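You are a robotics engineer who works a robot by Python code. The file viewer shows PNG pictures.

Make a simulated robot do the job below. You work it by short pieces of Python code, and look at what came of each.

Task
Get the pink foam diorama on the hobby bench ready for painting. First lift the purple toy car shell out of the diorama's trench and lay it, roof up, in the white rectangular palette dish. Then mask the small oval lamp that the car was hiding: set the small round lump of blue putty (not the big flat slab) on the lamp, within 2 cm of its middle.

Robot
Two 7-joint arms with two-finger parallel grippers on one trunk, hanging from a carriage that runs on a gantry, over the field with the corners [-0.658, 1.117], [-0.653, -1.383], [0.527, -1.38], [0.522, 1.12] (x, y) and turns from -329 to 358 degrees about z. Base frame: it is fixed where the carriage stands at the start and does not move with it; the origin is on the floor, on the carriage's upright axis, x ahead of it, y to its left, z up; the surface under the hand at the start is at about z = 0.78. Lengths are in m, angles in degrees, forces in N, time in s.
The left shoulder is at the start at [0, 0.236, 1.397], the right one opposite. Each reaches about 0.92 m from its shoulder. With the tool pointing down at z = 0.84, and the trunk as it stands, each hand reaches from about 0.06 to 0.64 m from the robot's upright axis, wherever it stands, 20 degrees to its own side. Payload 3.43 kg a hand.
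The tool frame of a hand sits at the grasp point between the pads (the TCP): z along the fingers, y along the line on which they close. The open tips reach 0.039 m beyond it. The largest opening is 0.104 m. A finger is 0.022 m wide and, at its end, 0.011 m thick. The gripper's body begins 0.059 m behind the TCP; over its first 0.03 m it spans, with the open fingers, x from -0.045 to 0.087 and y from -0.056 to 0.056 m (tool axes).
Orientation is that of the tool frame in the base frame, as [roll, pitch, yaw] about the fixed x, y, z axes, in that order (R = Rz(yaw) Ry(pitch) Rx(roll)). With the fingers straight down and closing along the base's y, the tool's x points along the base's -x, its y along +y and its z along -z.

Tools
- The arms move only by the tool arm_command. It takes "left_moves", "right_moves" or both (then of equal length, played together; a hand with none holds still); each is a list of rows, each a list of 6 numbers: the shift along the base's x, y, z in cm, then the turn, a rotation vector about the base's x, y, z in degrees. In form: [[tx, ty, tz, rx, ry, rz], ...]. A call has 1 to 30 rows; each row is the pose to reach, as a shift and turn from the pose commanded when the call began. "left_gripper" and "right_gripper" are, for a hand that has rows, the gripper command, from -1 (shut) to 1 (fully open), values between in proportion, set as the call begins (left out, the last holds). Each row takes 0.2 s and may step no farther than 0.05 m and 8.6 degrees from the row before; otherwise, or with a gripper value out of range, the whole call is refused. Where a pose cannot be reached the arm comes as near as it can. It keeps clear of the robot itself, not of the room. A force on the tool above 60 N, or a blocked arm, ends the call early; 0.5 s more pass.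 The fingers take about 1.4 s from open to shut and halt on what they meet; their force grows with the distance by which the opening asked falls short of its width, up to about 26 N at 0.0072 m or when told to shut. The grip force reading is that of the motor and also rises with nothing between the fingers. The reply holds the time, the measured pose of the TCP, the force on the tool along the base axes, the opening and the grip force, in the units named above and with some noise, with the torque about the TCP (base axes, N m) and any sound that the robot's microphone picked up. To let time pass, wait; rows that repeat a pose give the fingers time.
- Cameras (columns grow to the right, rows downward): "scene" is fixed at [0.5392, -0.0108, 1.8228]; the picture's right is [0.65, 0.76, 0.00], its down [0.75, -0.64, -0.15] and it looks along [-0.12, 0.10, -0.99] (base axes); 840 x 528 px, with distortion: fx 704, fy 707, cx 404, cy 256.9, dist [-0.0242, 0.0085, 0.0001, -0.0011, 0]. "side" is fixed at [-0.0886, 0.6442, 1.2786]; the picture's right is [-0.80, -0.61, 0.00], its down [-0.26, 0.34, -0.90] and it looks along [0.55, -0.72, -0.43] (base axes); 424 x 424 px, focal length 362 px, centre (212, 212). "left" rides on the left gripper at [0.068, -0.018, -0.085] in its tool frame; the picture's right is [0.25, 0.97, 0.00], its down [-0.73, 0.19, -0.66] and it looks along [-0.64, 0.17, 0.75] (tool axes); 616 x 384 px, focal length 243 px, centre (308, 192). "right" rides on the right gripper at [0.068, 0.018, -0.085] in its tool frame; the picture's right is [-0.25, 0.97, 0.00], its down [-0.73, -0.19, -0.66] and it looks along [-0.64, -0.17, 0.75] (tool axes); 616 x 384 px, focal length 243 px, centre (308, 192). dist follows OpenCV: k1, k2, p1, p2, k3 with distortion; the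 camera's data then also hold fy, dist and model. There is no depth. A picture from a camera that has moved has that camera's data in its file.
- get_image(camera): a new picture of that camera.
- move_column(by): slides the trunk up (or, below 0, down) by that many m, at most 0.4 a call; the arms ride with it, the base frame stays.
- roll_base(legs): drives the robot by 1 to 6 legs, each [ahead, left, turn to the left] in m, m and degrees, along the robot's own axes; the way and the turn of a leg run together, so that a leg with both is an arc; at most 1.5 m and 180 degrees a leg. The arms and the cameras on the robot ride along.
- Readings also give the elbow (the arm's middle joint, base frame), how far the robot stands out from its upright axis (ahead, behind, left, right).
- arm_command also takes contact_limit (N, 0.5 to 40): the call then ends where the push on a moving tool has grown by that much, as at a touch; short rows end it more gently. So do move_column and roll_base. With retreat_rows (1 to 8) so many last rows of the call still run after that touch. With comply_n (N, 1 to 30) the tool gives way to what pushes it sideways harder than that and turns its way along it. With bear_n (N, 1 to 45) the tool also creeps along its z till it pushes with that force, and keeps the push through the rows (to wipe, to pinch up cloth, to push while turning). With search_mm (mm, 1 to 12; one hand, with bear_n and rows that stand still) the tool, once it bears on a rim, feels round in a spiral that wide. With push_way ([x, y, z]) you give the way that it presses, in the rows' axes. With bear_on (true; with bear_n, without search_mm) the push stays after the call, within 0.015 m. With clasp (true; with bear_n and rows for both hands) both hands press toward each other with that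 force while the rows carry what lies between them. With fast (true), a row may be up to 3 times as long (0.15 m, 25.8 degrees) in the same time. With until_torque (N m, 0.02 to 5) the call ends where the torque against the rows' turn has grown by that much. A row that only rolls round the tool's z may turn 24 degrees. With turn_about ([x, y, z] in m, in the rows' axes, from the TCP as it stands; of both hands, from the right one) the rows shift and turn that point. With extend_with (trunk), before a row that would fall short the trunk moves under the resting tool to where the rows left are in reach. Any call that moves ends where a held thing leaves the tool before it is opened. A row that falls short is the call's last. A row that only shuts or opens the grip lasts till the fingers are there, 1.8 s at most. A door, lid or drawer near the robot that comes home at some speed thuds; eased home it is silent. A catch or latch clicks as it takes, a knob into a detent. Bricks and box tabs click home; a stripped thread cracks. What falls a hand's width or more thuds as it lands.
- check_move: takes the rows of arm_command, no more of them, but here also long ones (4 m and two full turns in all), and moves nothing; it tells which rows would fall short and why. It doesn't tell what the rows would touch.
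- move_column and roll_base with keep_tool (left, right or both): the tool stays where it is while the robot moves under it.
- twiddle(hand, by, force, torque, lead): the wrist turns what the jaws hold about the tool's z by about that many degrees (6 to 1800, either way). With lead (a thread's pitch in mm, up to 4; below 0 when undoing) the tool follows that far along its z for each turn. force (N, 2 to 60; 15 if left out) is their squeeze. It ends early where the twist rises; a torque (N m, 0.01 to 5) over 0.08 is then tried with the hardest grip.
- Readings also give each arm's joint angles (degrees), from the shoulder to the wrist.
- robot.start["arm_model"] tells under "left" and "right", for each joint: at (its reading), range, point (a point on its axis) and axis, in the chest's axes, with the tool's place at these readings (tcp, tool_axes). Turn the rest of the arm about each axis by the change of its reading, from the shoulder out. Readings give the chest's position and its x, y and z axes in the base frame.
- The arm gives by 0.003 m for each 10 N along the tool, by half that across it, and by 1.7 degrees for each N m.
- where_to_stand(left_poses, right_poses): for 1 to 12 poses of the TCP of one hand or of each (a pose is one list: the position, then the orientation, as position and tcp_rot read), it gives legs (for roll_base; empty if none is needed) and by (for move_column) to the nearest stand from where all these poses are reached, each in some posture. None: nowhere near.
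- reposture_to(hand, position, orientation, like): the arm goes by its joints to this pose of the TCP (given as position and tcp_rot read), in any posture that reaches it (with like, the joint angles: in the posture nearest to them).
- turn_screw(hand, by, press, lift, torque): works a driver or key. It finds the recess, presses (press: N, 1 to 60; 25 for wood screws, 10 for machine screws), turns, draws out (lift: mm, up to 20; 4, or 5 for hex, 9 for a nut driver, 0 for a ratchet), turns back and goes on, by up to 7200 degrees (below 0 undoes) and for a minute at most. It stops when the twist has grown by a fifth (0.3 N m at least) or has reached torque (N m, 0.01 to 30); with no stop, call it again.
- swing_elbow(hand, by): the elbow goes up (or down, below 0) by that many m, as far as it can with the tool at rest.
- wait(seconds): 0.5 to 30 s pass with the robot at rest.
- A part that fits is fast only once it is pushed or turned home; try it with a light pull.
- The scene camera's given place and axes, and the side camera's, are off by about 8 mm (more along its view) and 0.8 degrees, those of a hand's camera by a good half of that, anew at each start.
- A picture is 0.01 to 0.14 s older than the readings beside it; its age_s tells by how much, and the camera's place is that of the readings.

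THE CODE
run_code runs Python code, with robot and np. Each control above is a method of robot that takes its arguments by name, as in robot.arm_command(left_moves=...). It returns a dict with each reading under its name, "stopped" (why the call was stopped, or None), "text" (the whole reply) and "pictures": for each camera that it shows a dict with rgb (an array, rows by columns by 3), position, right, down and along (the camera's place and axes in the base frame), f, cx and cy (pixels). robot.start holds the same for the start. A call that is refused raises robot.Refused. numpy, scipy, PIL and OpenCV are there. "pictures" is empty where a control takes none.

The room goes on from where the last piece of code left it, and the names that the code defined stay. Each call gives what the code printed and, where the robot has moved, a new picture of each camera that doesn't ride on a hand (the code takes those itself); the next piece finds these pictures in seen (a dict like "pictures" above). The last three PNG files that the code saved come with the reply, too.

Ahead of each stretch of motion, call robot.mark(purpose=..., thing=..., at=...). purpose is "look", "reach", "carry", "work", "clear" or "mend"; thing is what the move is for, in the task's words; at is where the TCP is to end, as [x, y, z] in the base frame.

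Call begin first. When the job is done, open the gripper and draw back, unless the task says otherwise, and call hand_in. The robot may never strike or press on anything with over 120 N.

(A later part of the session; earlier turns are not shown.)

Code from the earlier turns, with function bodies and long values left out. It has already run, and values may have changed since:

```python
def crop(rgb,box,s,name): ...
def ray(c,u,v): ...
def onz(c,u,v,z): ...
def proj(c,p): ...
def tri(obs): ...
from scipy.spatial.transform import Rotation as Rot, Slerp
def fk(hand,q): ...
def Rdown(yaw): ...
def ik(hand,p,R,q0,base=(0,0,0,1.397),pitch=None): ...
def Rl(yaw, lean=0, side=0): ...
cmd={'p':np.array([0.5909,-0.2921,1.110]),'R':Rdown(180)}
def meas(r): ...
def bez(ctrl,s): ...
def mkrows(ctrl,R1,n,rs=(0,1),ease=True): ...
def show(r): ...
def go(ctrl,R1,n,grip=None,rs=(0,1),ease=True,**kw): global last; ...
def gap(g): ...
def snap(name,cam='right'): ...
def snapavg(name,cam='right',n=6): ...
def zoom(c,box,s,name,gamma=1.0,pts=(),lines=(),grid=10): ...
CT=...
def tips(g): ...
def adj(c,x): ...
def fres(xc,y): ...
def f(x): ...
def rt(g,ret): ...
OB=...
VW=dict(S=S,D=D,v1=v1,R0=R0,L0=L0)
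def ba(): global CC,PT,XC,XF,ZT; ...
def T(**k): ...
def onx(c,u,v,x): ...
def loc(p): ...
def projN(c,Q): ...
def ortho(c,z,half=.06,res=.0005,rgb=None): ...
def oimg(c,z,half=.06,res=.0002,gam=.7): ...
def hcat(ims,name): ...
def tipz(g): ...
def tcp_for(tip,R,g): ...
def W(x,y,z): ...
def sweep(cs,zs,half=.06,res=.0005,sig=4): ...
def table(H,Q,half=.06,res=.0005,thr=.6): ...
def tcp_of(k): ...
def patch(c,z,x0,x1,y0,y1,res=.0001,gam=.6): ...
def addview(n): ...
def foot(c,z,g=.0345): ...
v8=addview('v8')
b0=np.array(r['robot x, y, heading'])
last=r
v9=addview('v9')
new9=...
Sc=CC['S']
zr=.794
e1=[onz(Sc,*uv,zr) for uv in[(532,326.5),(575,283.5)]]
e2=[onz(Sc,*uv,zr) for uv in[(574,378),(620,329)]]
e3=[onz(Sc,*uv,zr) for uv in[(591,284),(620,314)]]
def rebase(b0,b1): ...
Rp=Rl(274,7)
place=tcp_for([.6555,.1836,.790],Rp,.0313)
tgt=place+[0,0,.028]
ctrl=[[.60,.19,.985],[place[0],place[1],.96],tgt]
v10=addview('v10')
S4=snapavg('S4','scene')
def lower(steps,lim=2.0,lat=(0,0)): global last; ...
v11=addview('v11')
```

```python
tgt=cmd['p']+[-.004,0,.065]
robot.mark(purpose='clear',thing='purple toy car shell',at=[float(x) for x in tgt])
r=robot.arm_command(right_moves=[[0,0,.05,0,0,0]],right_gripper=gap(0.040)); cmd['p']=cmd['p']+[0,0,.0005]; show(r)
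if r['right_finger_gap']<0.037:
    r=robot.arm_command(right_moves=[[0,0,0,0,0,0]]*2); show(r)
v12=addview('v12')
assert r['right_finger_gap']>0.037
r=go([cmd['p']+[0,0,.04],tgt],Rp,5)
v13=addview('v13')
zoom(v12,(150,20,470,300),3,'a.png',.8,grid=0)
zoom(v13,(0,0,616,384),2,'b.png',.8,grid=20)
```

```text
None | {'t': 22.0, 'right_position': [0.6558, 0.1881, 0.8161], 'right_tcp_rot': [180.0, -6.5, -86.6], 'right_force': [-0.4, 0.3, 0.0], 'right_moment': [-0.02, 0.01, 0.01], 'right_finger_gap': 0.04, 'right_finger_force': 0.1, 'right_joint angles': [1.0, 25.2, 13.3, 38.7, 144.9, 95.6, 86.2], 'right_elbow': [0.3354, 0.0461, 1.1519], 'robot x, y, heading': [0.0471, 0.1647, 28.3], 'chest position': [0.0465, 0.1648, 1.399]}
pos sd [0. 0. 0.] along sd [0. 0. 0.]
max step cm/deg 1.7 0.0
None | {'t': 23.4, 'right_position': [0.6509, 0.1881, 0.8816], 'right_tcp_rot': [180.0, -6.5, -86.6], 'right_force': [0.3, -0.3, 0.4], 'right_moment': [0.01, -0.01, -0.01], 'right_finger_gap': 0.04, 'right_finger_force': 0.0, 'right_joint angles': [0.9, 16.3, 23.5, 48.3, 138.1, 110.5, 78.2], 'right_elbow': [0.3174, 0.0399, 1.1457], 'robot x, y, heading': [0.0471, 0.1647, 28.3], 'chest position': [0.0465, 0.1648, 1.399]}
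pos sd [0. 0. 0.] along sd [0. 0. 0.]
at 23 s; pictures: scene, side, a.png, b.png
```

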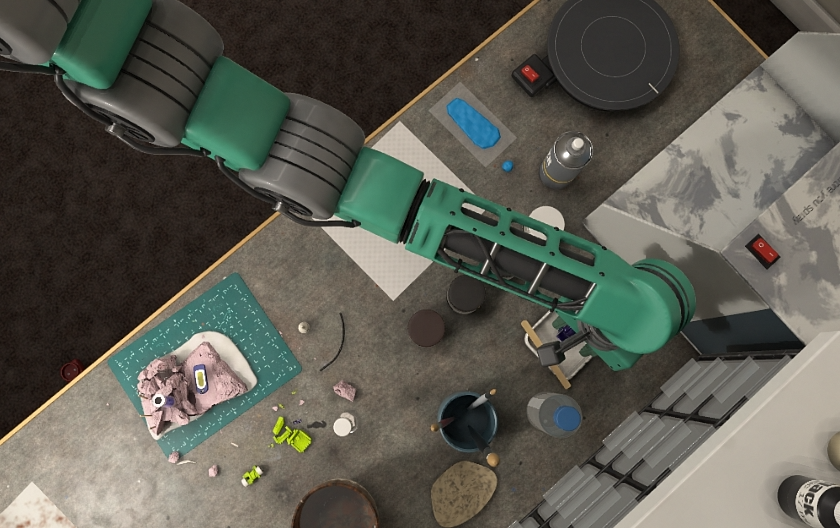

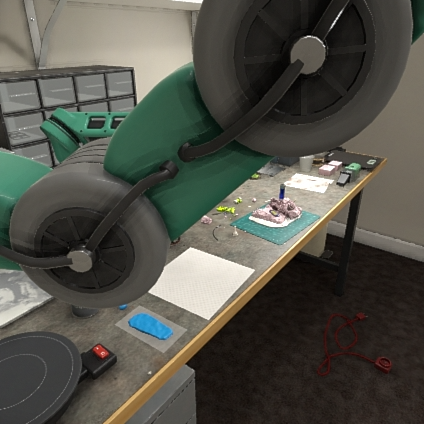

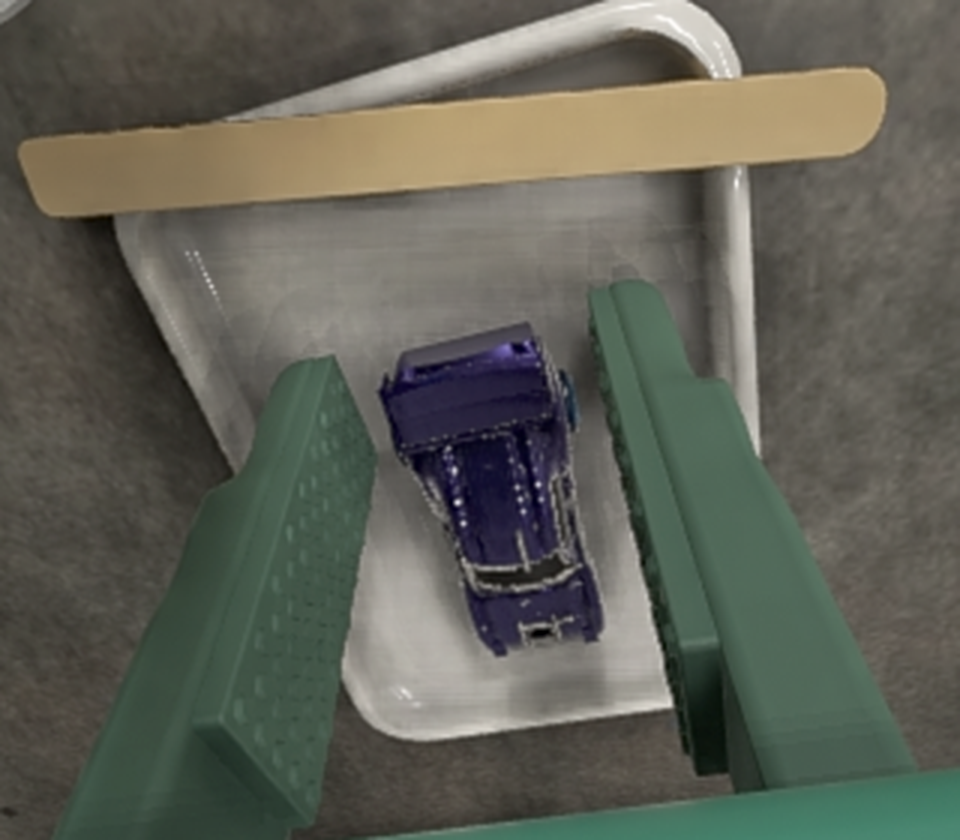

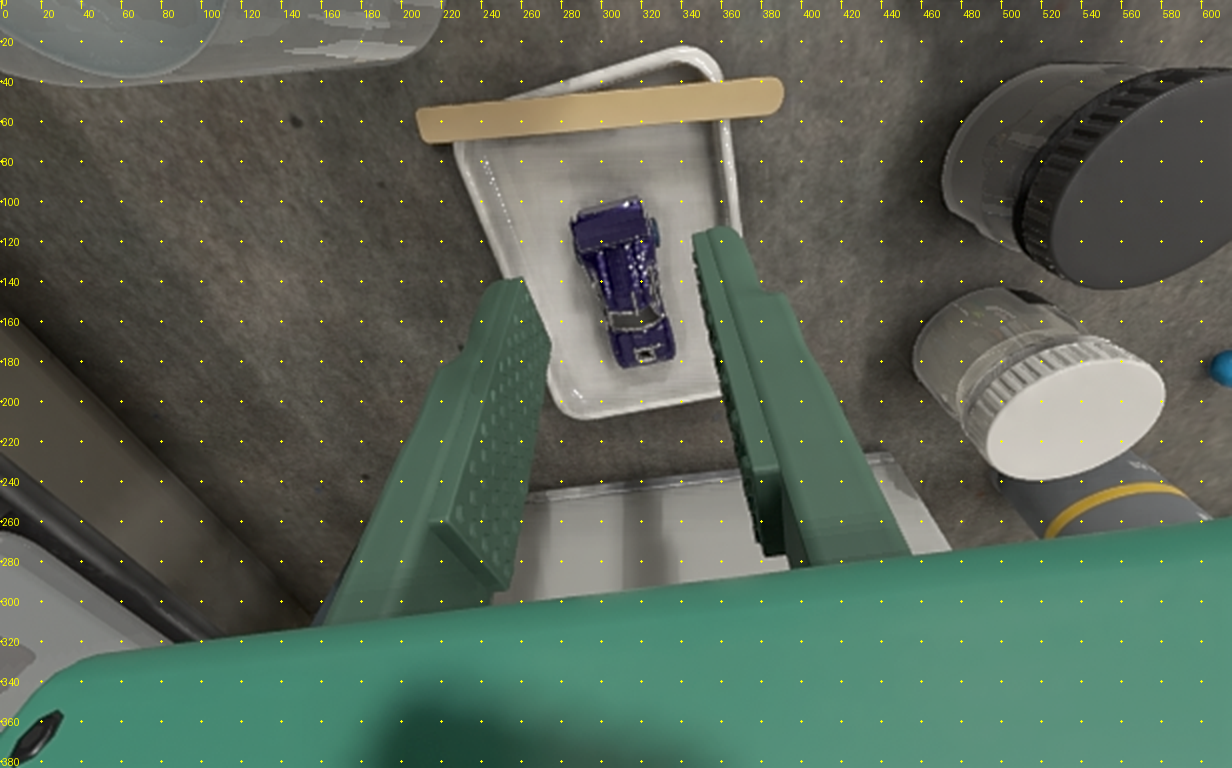

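```python
def handpts(g):
    pts=[]
    def box(x,y,z,n=5):
        for a in np.linspace(*x,n):
            for b in np.linspace(*y,n):
                for c_ in np.linspace(*z,n): pts.append([a,b,c_])
    for s in(-1,1): box((-.011,.011),(s*g/2,s*(g/2+.014)),(-.059,tipz(g)),4)
    box((-.025,.025),(-.058,.058),(-.115,-.059),7); box((-.05,-.02),(-.03,.03),(-.12,-.059)); box((.045,.09),(0,.04),(-.11,-.062)); box((-.05,.05),(-.05,.05),(-.2,-.115))
    return np.array(pts)
obst={'can':([.4636,.3441],.028,.926),'jarW':(onz(CC['S'],545,224,.835)[:2],.029,.836),'jar3':(PT['j3'][:2],.029,.836),'jar2':(PT['j2'][:2],.029,.836),'jar1':(PT['j1'][:2],.029,.836),
      'post':(PT['post'][:2],.009,.878),'vial':(PT['cap'][:2],.02,.872),'brush':([.62,0.0],.06,.96)}
def clear(rows,g):
    hp=handpts(g); out={k:1 for k in obst}
    for row in rows:
        p=cmd['p']+np.array(row[:3])/100; R=Rot.from_rotvec(row[3:],degrees=True).as_matrix()@cmd['R']; Q=p+hp@R.T
        for k,(c_,rad,top) in obst.items():
            d=np.hypot(np.maximum(np.linalg.norm(Q[:,:2]-c_,axis=1)-rad,0),np.maximum(Q[:,2]-top,0)).min(); out[k]=round(min(out[k],d),3)
    return out
Rq=Rl(238,-12); put=PT['putty'].copy(); print(put)
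gtcp=tcp_for([put[0],put[1],.7845],Rq,.026); tgt=gtcp-Rq[:,2]*.04; print(gtcp,tgt)
ctrl=[[.60,.195,.95],[.39,.225,.965],tgt]
rows=mkrows(ctrl,Rq,15,(0,.75)); print(clear(mkrows(ctrl,Rq,60,(0,.75)),.04))
fin=[[*((gtcp-cmd['p'])*100),*rows[-1][3:]]]; print(clear(fin,.026))
print(robot.check_move(right_moves=rows+[[float(x) for x in fin[0]]])['text'])
```

```text
[0.4093 0.2939 0.7871]
[0.4066 0.2896 0.8084] [0.4022 0.2826 0.8475]
max step cm/deg 2.92 4.77
max step cm/deg 0.73 1.19
{'can': np.float64(0.02), 'jarW': np.float64(0.046), 'jar3': np.float64(0.059), 'jar2': np.float64(0.081), 'jar1': np.float64(0.137), 'post': np.float64(0.435), 'vial': np.float64(0.239), 'brush': np.float64(0.043)}
{'can': np.float64(0.012), 'jarW': np.float64(0.042), 'jar3': np.float64(0.063), 'jar2': np.float64(0.111), 'jar1': np.float64(0.176), 'post': np.float64(0.477), 'vial': np.float64(0.337), 'brush': np.float64(0.229)}
every row is in reach
at 23 s; pictures: scene, side
```

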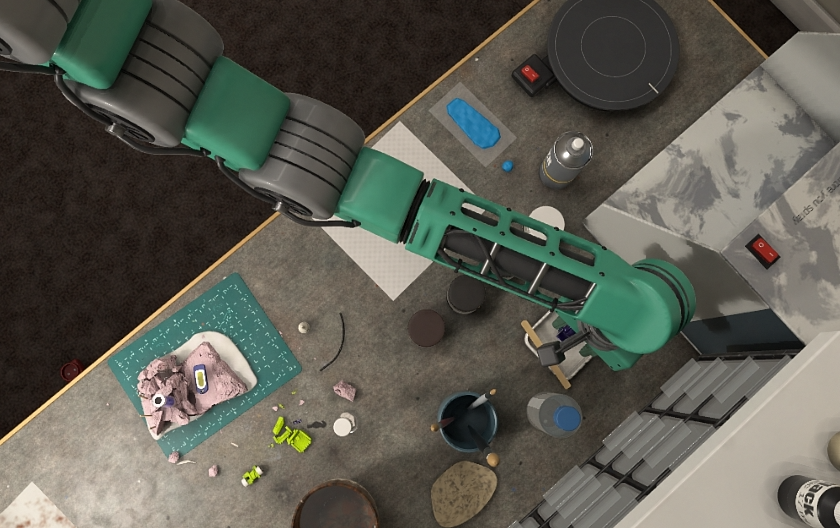

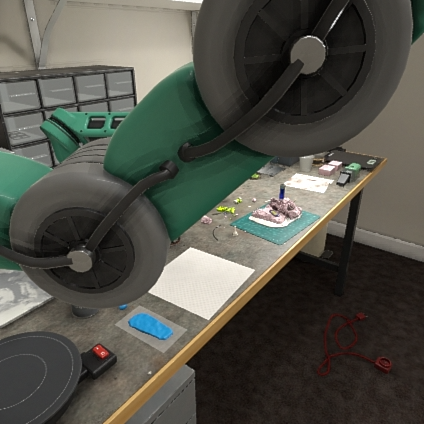

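```python
Rq=Rl(238,-14)
gtcp=tcp_for([put[0],put[1],.7845],Rq,.026); tgt=gtcp-Rq[:,2]*.035
ctrl=[[.60,.195,.95],[.385,.22,.965],tgt]
robot.mark(purpose='reach',thing='small round lump of blue putty',at=[float(x) for x in gtcp])
r=go(ctrl,Rq,15,rs=(0,.75),grip=gap(.026))
v14=addview('v14')
zoom(v14,(0,0,616,384),2,'a.png',.8,[proj(CC['v14'],PT[n]) for n in('putty','t2','s1','s2','s3','can')],grid=20)
zoom(v14,(250,70,370,190),8,'b.png',.8)
S5=snapavg('S5','scene'); zoom(S5,(420,80,640,300),4,'c.png',.8,grid=0)
```

```text
max step cm/deg 2.96 4.88
None | {'t': 26.9, 'right_position': [0.4015, 0.2814, 0.8393], 'right_tcp_rot': [179.9, 14.0, -122.1], 'right_force': [0.5, -0.4, -0.3], 'right_moment': [0.03, -0.02, 0.03], 'right_finger_gap': 0.0259, 'right_finger_force': 0.0, 'right_joint angles': [-24.0, -21.7, 21.8, 89.7, 154.8, 90.3, 147.5], 'right_elbow': [0.145, -0.0627, 1.0868], 'robot x, y, heading': [0.0471, 0.1647, 28.3], 'chest position': [0.0464, 0.1647, 1.399]}
pos sd [0. 0. 0.] along sd [0. 0. 0.]
pos sd [0. 0. 0.] along sd [0. 0. 0.]
at 27 s; pictures: scene, side, a.png, b.png, c.png
```

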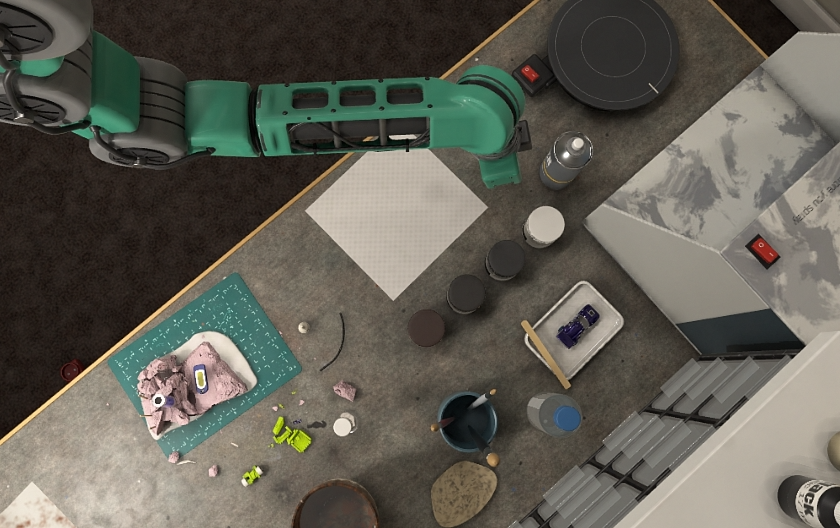

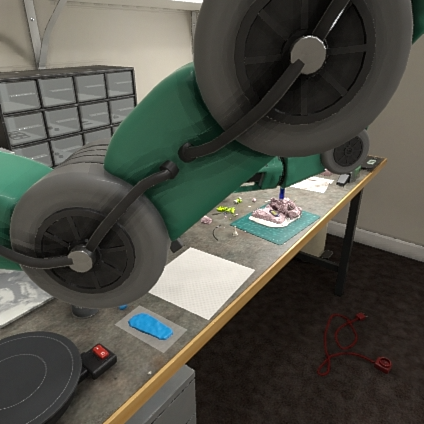

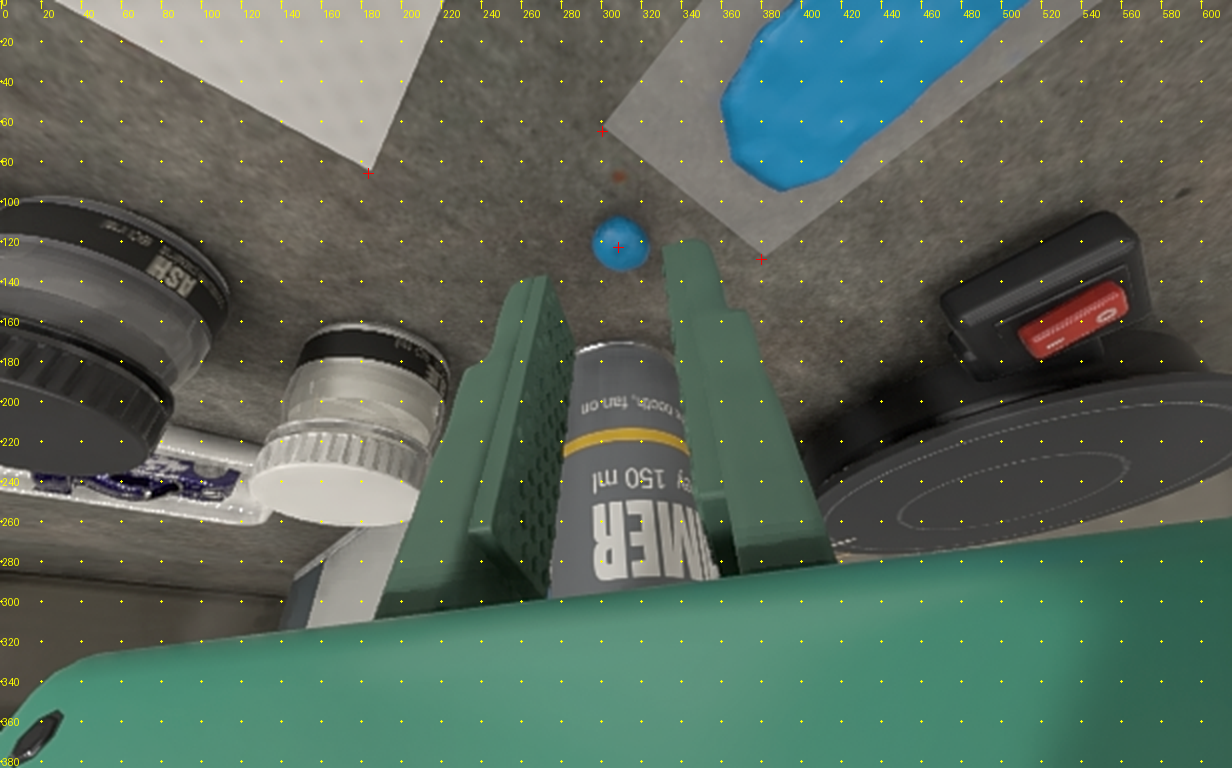

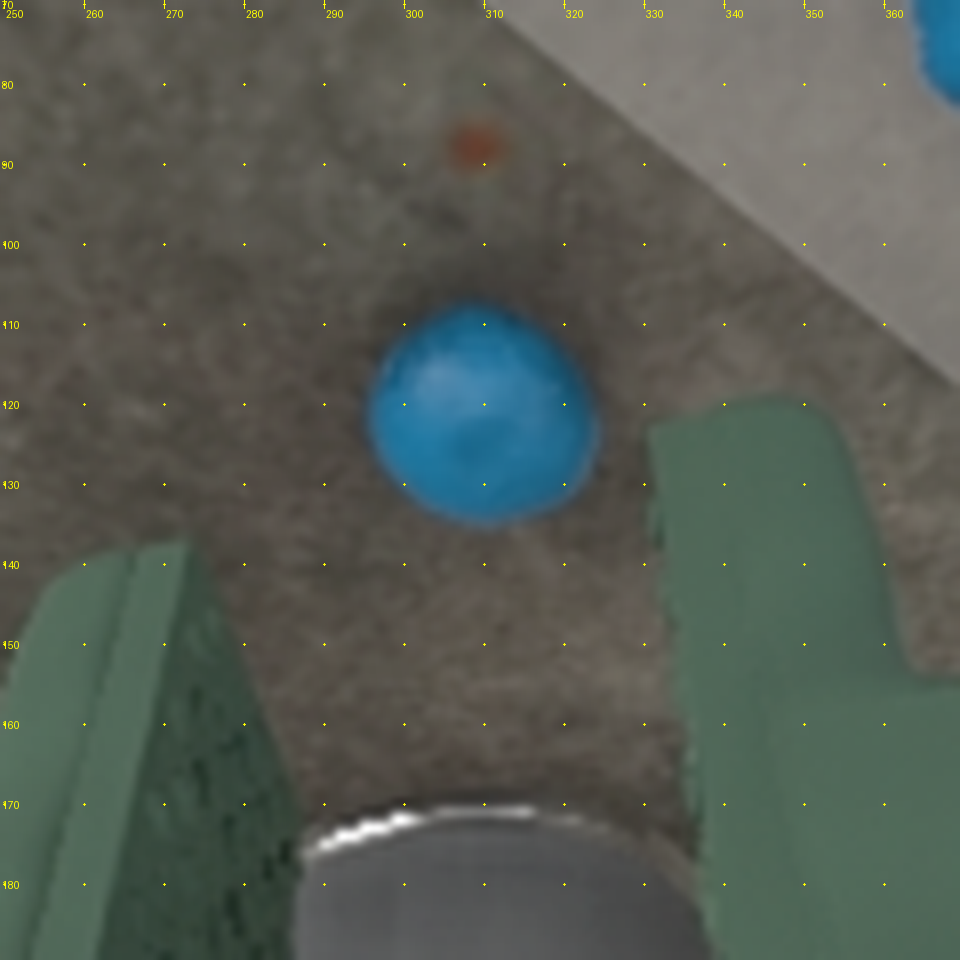

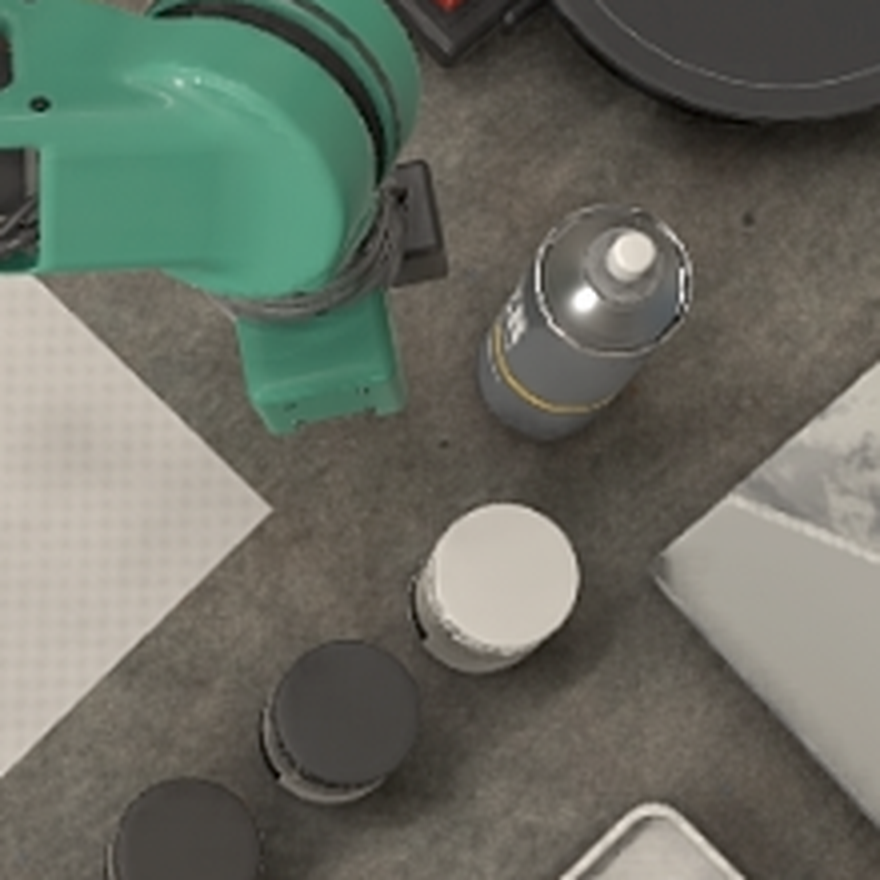

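```python
for n,uv in dict(putty=(309.8,121.5),t2=(184.7,84.5),s1=(381,127.3),s2=(301,62.5)).items(): OB[n][1]['v14']=uv
OB['putty'][1]['v9']=(454.8,66)
OB['spot']=(0,dict(v9=(456,44),v14=(309,87.7),S=(494.5,165.7)))
for k in('v10','v11','v12','v13'): VW.pop(k,None)
ba(); CTc=adj(CT,XC[2])
put=PT['putty']; pv,Rv=tcp_of('v14'); print('putty',put,'tcp',pv,'read',last['right_position'],'cmd',cmd['p'])
print('in tool',Rv.T@(put-pv),'table',ZT,[PT[n][2] for n in('t2','s1','s2','spot')])
c=CC['v14']; dist=(put-c['position'])@c['along']; print('width',28.5/242.9*dist,'other',27.5/242.9*dist*np.cos(np.arctan(70/243)))
print('tip now',pv+Rv[:,2]*tipz(.026))
```

```text
rms 0.5647246911472288 table 0.7811695680784408 finger [0.0206 0.0009 0.0007 0.0391 0.069  0.1874]
[[-0.0021  0.0025  0.0088  0.0014 -0.0058  0.0045]
 [-0.0009 -0.0038 -0.0012 -0.0083 -0.0023  0.0003]
 [ 0.001   0.0011  0.0083 -0.002  -0.0059  0.0012]
 [ 0.0008  0.0027  0.      0.      0.0003 -0.0015]]
  res c8 {'S': [0.9, 0.4], 'D': [-2.4, -0.3], 'v1': [0.1, -0.3], 'v2': [-0.3, -0.6], 'v3': [-0.6, 0.1], 'v4': [-1.2, -0.5]}
  res m1 {'S': [0.3, -1.6], 'D': [-0.2, -0.3], 'v1': [-0.7, 0.3], 'v2': [-0.4, 0.6], 'v3': [0.5, -0.4], 'v4': [0.0, 0.6]}
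  res bcap {'S': [-1.0, 0.1], 'D': [0.0, 1.4], 'L0': [0.3, 0.4], 'v9': [0.1, 1.6]}
putty [0.4089 0.2943 0.7862] tcp [0.4021 0.2813 0.8407] read [0.4015, 0.2814, 0.8393] cmd [0.4017 0.2817 0.8421]
in tool [-0.0008  0.001   0.0564] table 0.7811695680784408 [np.float64(0.7810063846222821), np.float64(0.7810131758396753), np.float64(0.7808777888588919), np.float64(0.7809554427180029)]
width 0.016963194091130875 other 0.01572841138657523
tip now [0.4052 0.2864 0.817 ]
at 27 s; pictures: none, as the robot has not moved
```

```python
g=.0228
want=np.array([put[0],put[1],.787])-Rv@[0.003,0,tipz(g)-.003]
low=(want+Rv@[.0105,0,tipz(g)])[2]; print('low corner',low)
want[2]+=.7812-low
d=want-pv; print(d)
tgt=cmd['p']+d
robot.mark(purpose='reach',thing='small round lump of blue putty',at=[float(x) for x in tgt])
fr=np.cumsum([.14,.15,.15,.15,.13,.1,.07,.045,.035,.03]); fl=np.minimum(1,fr/.8)
rows=[[float(d[0]*100*a),float(d[1]*100*a),float(d[2]*100*b),0,0,0] for a,b in zip(fl,fr)]
z0=last['right_position'][2]
r=robot.arm_command(right_moves=rows,right_gripper=gap(g),contact_limit=2.5); last=r; show(r)
cmd['p']=tgt.copy()
if r['stopped']: cmd['p'][2]=r['right_position'][2]
v15=addview('v15')
zoom(v15,(0,0,616,384),2,'a.png',.8,[proj(CC['v15'],PT[n]) for n in('putty','t2','s1','s2','spot')],grid=20)
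zoom(v15,(250,90,370,210),8,'b.png',.7)
S5=snapavg('S5','scene'); zoom(S5,(420,80,640,300),4,'c.png',.8,grid=0)
pv,Rv=tcp_of('v15'); print('low corner',pv+Rv@[.0105,0,tipz(g)],'putty in tool',Rv.T@(put-pv),tipz(g))
```

```text
low corner 0.7822563838224502
[ 0.0057  0.0111 -0.0338]
None | {'t': 29.3, 'right_position': [0.4076, 0.2927, 0.8064], 'right_tcp_rot': [-180.0, 14.0, -122.1], 'right_force': [0.3, -1.8, 0.5], 'right_moment': [-0.04, -0.01, -0.02], 'right_finger_gap': 0.0233, 'right_finger_force': 0.4, 'right_joint angles': [-24.4, -17.2, 18.8, 83.5, 157.0, 84.4, 150.2], 'right_elbow': [0.1537, -0.0491, 1.0837], 'robot x, y, heading': [0.047, 0.1647, 28.3], 'chest position': [0.0465, 0.1647, 1.399]}
pos sd [0. 0. 0.] along sd [0. 0. 0.]
pos sd [0. 0. 0.] along sd [0. 0. 0.]
low corner [0.4055 0.2893 0.782 ] putty in tool [ 0.0036 -0.0003  0.0212] 0.02385773212143639
at 29 s; pictures: scene, side, a.png, b.png, c.png
```

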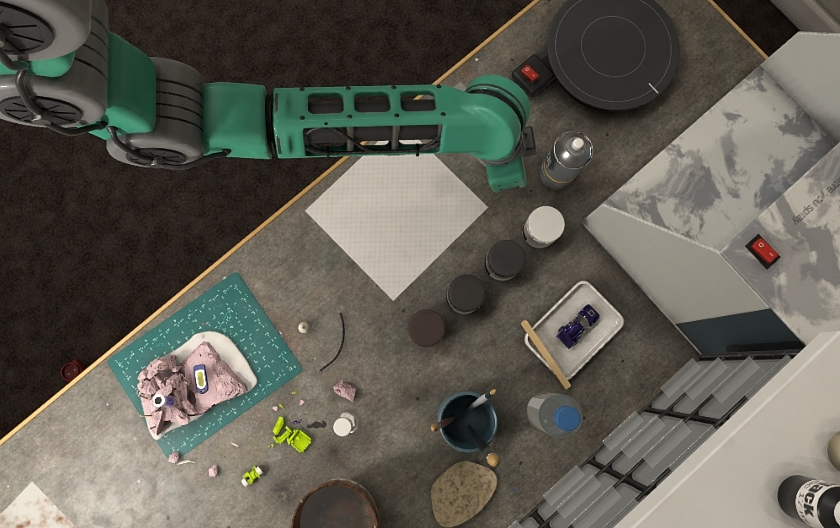

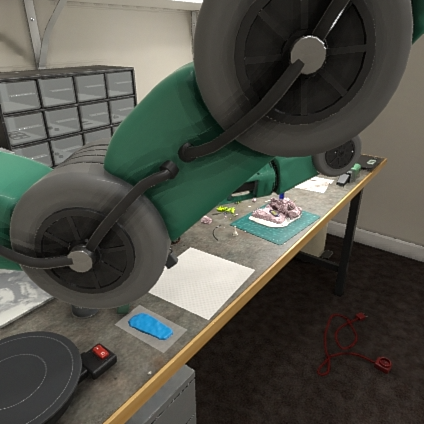

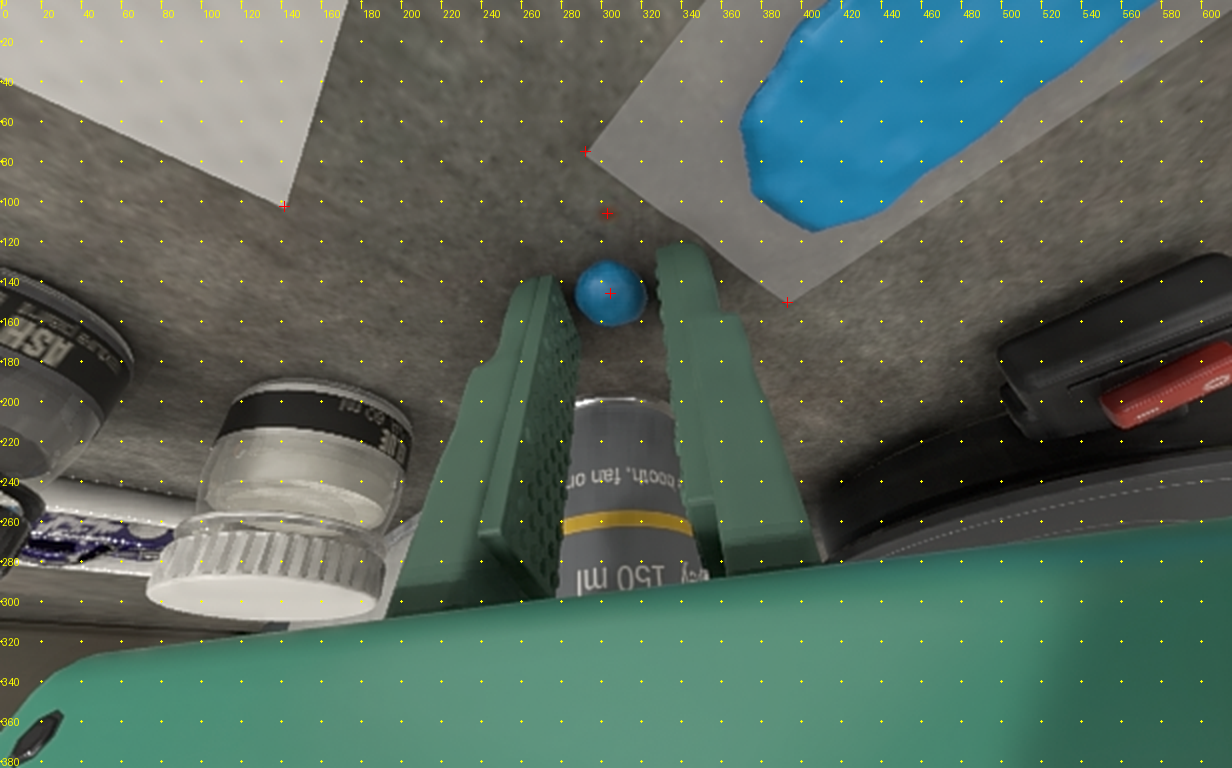

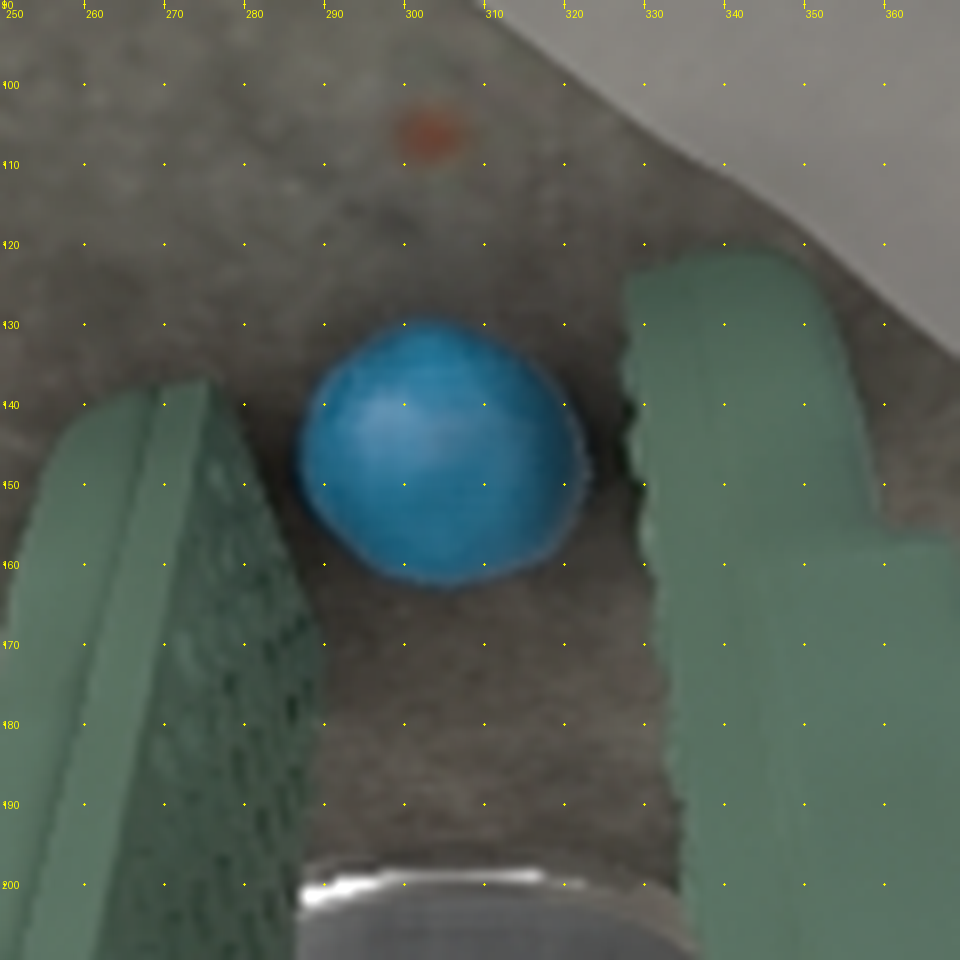

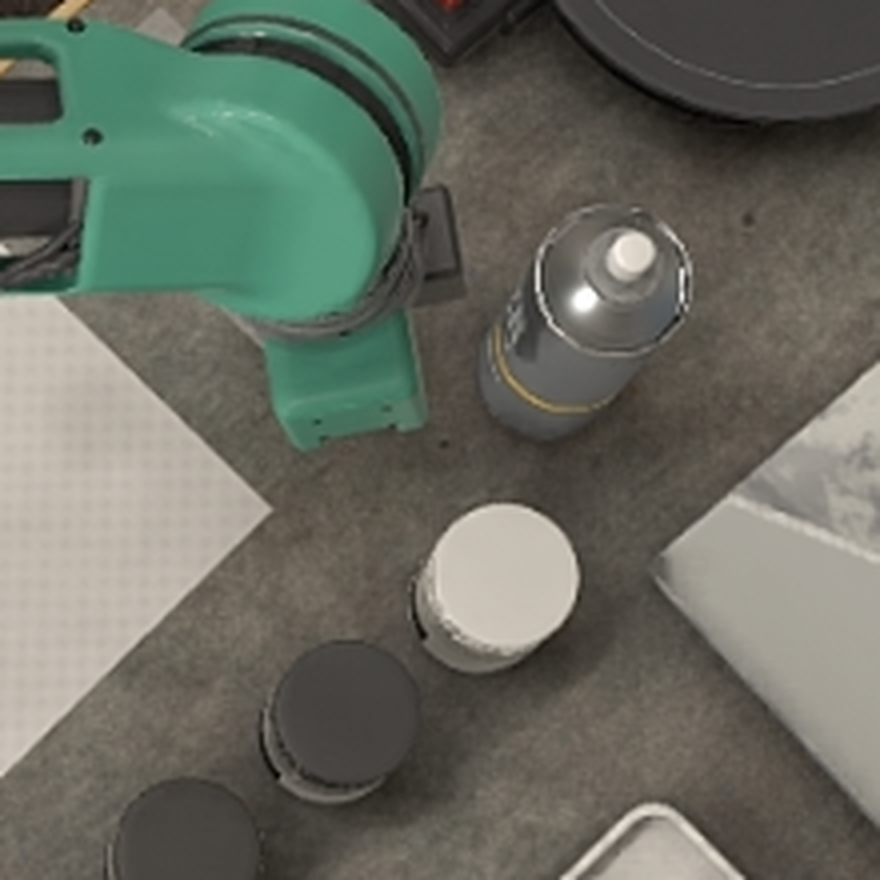

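```python
robot.mark(purpose='reach',thing='small round lump of blue putty',at=[float(x) for x in cmd['p']+[0,0,-.0012]])
r=robot.arm_command(right_moves=[[0,0,-.04,0,0,0],[0,0,-.08,0,0,0],[0,0,-.12,0,0,0]],right_gripper=gap(.013)); last=r; show(r)
cmd['p']=cmd['p']+[0,0,-.0012]
v16=addview('v16')
zoom(v16,(250,90,370,210),8,'b.png',.7)
```

```text
None | {'t': 30.8, 'right_position': [0.4065, 0.2931, 0.805], 'right_tcp_rot': [-180.0, 14.0, -122.1], 'right_force': [0.0, -0.7, 0.5], 'right_moment': [-0.01, 0.01, 0.01], 'right_finger_gap': 0.0113, 'right_finger_force': 0.9, 'right_joint angles': [-24.5, -17.1, 18.7, 83.3, 157.1, 84.2, 150.2], 'right_elbow': [0.1537, -0.0491, 1.0837], 'robot x, y, heading': [0.0471, 0.1647, 28.3], 'chest position': [0.0465, 0.1648, 1.399]}
pos sd [0. 0. 0.] along sd [0. 0. 0.]
at 31 s; pictures: scene, side, b.png
```

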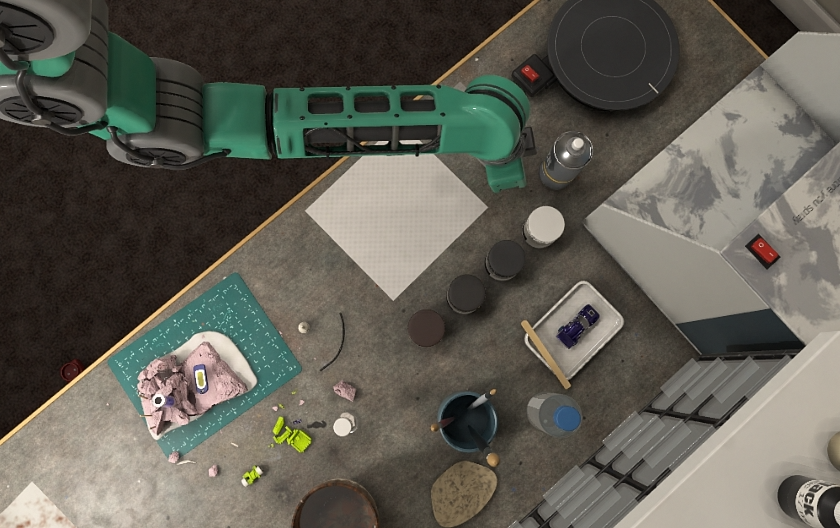

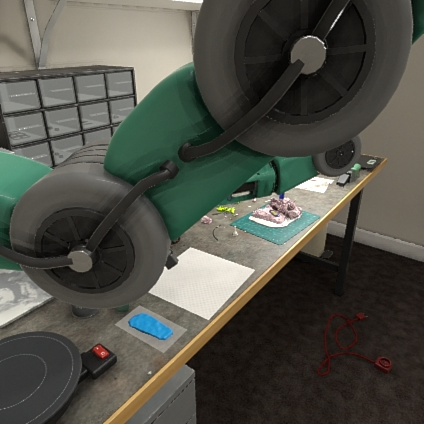

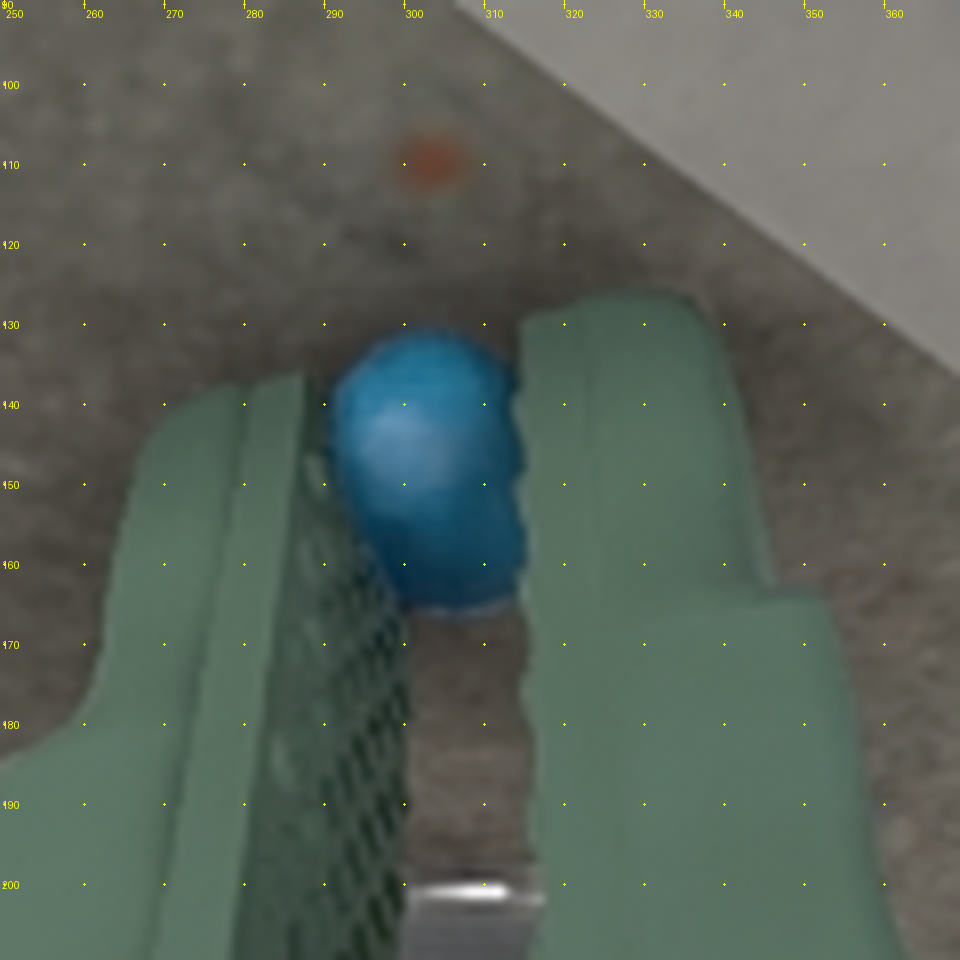

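```python
print(last['text'])
tgt=cmd['p']-Rq[:,2]*.03
robot.mark(purpose='carry',thing='small round lump of blue putty',at=[float(x) for x in tgt])
r=go([tgt],Rq,4)
v17=addview('v17')
zoom(v17,(250,70,370,210),7,'b.png',.7)
```

```text
t: 30.8
left_position: [0.4085, 0.7136, 1.0579]
left_tcp_rot: [179.9, 0.1, -151.7]
left_force: [0.5, -0.8, 0.9]
left_moment: [0.0, -0.02, -0.03]
left_finger_gap: 0.1042
left_finger_force: 0.0
left_joint angles: [7.5, 39.3, -5.1, 78.8, 119.6, 148.4, 112.0]
left_elbow: [0.1129, 0.5046, 1.1613]
right_position: [0.4065, 0.2931, 0.805]
right_tcp_rot: [-180.0, 14.0, -122.1]
right_force: [0.0, -0.7, 0.5]
right_moment: [-0.01, 0.01, 0.01]
right_finger_gap: 0.0113
right_finger_force: 0.9
right_joint angles: [-24.5, -17.1, 18.7, 83.3, 157.1, 84.2, 150.2]
right_elbow: [0.1537, -0.0491, 1.0837]
right joints allow a turn about the tool's z of: [20.0, -320.0]
trunk travel left (down, up): [-0.572, 0.068]
robot x, y, heading: [0.0471, 0.1647, 28.3]
stands out: [0.641, 0.124, 0.378, 0.33]
chest position: [0.0465, 0.1648, 1.399]
chest axes: [[0.8804, 0.4743, 0.0], [-0.4743, 0.8804, 0.0], [0.0, 0.0, 1.0]]
max step cm/deg 0.93 0.0
None | {'t': 32.1, 'right_position': [0.4065, 0.2868, 0.8349], 'right_tcp_rot': [-180.0, 14.0, -122.1], 'right_force': [0.0, 0.0, 0.3], 'right_moment': [0.01, 0.01, -0.01], 'right_finger_gap': 0.0108, 'right_finger_force': 1.1, 'right_joint angles': [-24.0, -20.1, 21.1, 87.9, 155.2, 89.2, 148.0], 'right_elbow': [0.1489, -0.0546, 1.0882], 'robot x, y, heading': [0.0471, 0.1647, 28.3], 'chest position': [0.0465, 0.1648, 1.399]}
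pos sd [0. 0. 0.] along sd [0. 0. 0.]
at 32 s; pictures: scene, side, b.png
```

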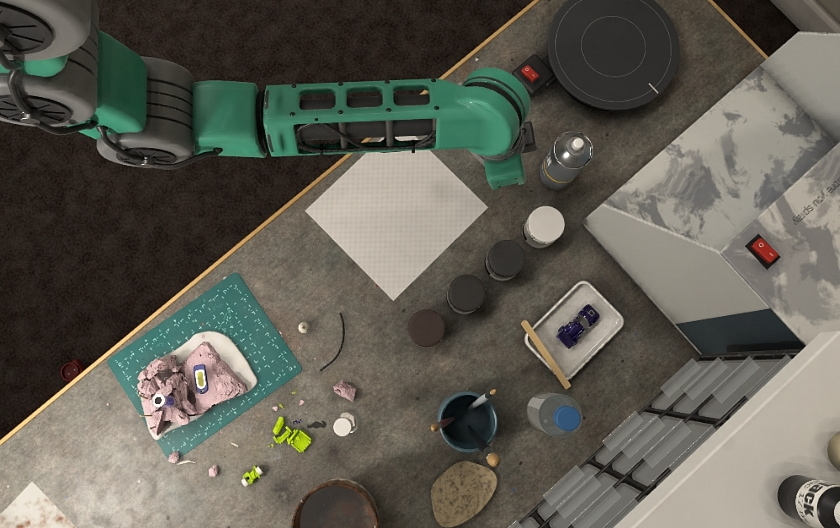

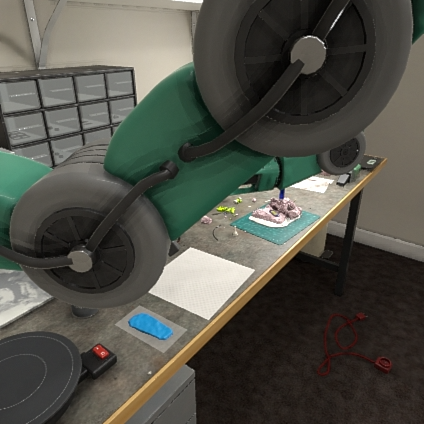

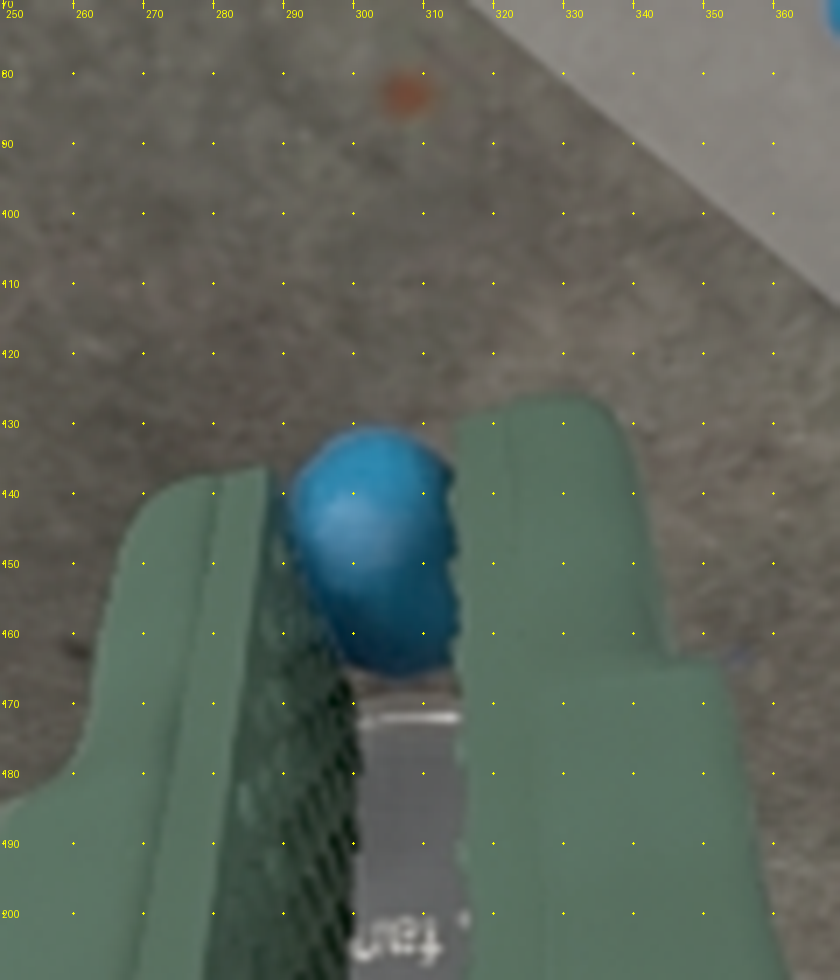

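```python
CC['v8']=adj(v8,XC[2]); Sc=CC['S']
lamp=tri([(Sc,200,378.7),(CC['D'],273.5,212)])[0]; print(lamp,loc(lamp))
print('screw',T(S=(201.3,391),v8=(245,38)), 'yellow end',T(S=(200.8,386),v8=(249.5,29.5)))
Rm=Rl(240,-4); pin=np.array([.003,0,.0215])
pl_tcp=np.array([lamp[0],lamp[1],.8075])-Rm@pin; tgt=pl_tcp+[0.001,0.002,.05]; print(pl_tcp)
ctrl=[[.40,.235,.95],[.45,0.0,.93],[.385,-.215,.95],tgt]
rows=mkrows(ctrl,Rm,20,(.1,.8)); print(clear(mkrows(ctrl,Rm,60,(.1,.8)),.011))
fin=[[float(x) for x in [*((pl_tcp-cmd['p'])*100),*rows[-1][3:]]]]; print(clear(fin,.024))
print(robot.check_move(right_moves=rows+fin)['text'])
```

```text
[ 0.3596 -0.2497  0.7991] [ 0.0011 -0.0025  0.7991]
screw (array([ 0.3745, -0.2581,  0.8018]), [0.0003, 0.0003]) yellow end (array([ 0.368 , -0.2547,  0.7989]), [0.0006, 0.0006])
[ 0.3603 -0.2484  0.8292]
max step cm/deg 3.85 0.96
max step cm/deg 1.29 0.32
{'can': np.float64(0.02), 'jarW': np.float64(0.057), 'jar3': np.float64(0.071), 'jar2': np.float64(0.081), 'jar1': np.float64(0.088), 'post': np.float64(0.02), 'vial': np.float64(0.105), 'brush': np.float64(0.094)}
{'can': np.float64(0.518), 'jarW': np.float64(0.458), 'jar3': np.float64(0.389), 'jar2': np.float64(0.321), 'jar1': np.float64(0.258), 'post': np.float64(0.008), 'vial': np.float64(0.144), 'brush': np.float64(0.247)}
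every row is in reach
at 32 s; pictures: scene, side
```

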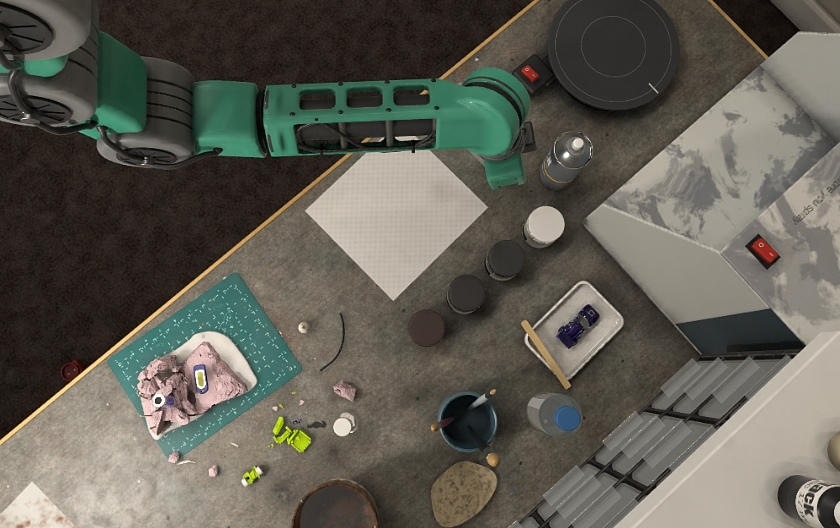

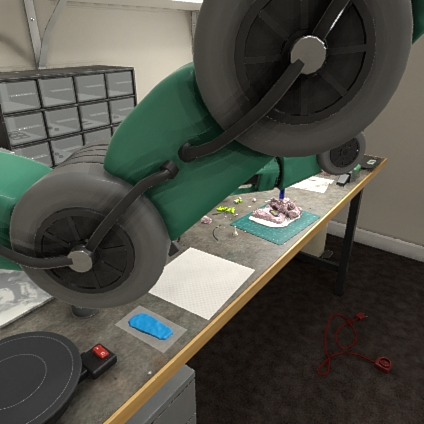

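```python
robot.mark(purpose='carry',thing='small round lump of blue putty',at=[float(x) for x in pl_tcp])
r=go(ctrl,Rm,20,rs=(.1,.8))
v18=addview('v18')
names=('wire','c2','c3','c4','c5','c6','c7','c8','m1','m2','c12','fl','c17','t3','t4')
zoom(v18,(0,0,616,384),2,'a.png',.8,[proj(CC['v18'],PT[n]) for n in names],grid=20)
print({n:proj(CC['v18'],PT[n]).round(1).tolist() for n in names})
zoom(v18,(250,60,370,180),8,'b.png',.8,[proj(CC['v18'],lamp)])
```

```text
max step cm/deg 3.85 0.96
None | {'t': 36.5, 'right_position': [0.361, -0.2473, 0.8758], 'right_tcp_rot': [179.8, 4.3, -120.1], 'right_force': [0.2, 0.4, -0.3], 'right_moment': [-0.03, 0.01, -0.02], 'right_finger_gap': 0.0108, 'right_finger_force': 0.3, 'right_joint angles': [76.4, -40.3, 34.2, 98.6, 145.7, 115.4, 33.8], 'right_elbow': [0.1011, 0.0182, 1.1118], 'robot x, y, heading': [0.047, 0.1647, 28.3], 'chest position': [0.0464, 0.1648, 1.399]}
pos sd [0. 0. 0.] along sd [0. 0. 0.]
{'wire': [326.8, 227.9], 'c2': [341.8, 223.2], 'c3': [297.1, 209.4], 'c4': [285.4, 217.7], 'c5': [271.7, 194.2], 'c6': [198.9, 150.4], 'c7': [135.6, 126.7], 'c8': [130.2, 89.0], 'm1': [354.7, -486.1], 'm2': [329.4, 214.3], 'c12': [397.5, 73.9], 'fl': [325.4, 34.2], 'c17': [380.8, 190.5], 't3': [397.4, 266.3], 't4': [550.9, 198.6]}
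at 37 s; pictures: scene, side, a.png, b.png
```

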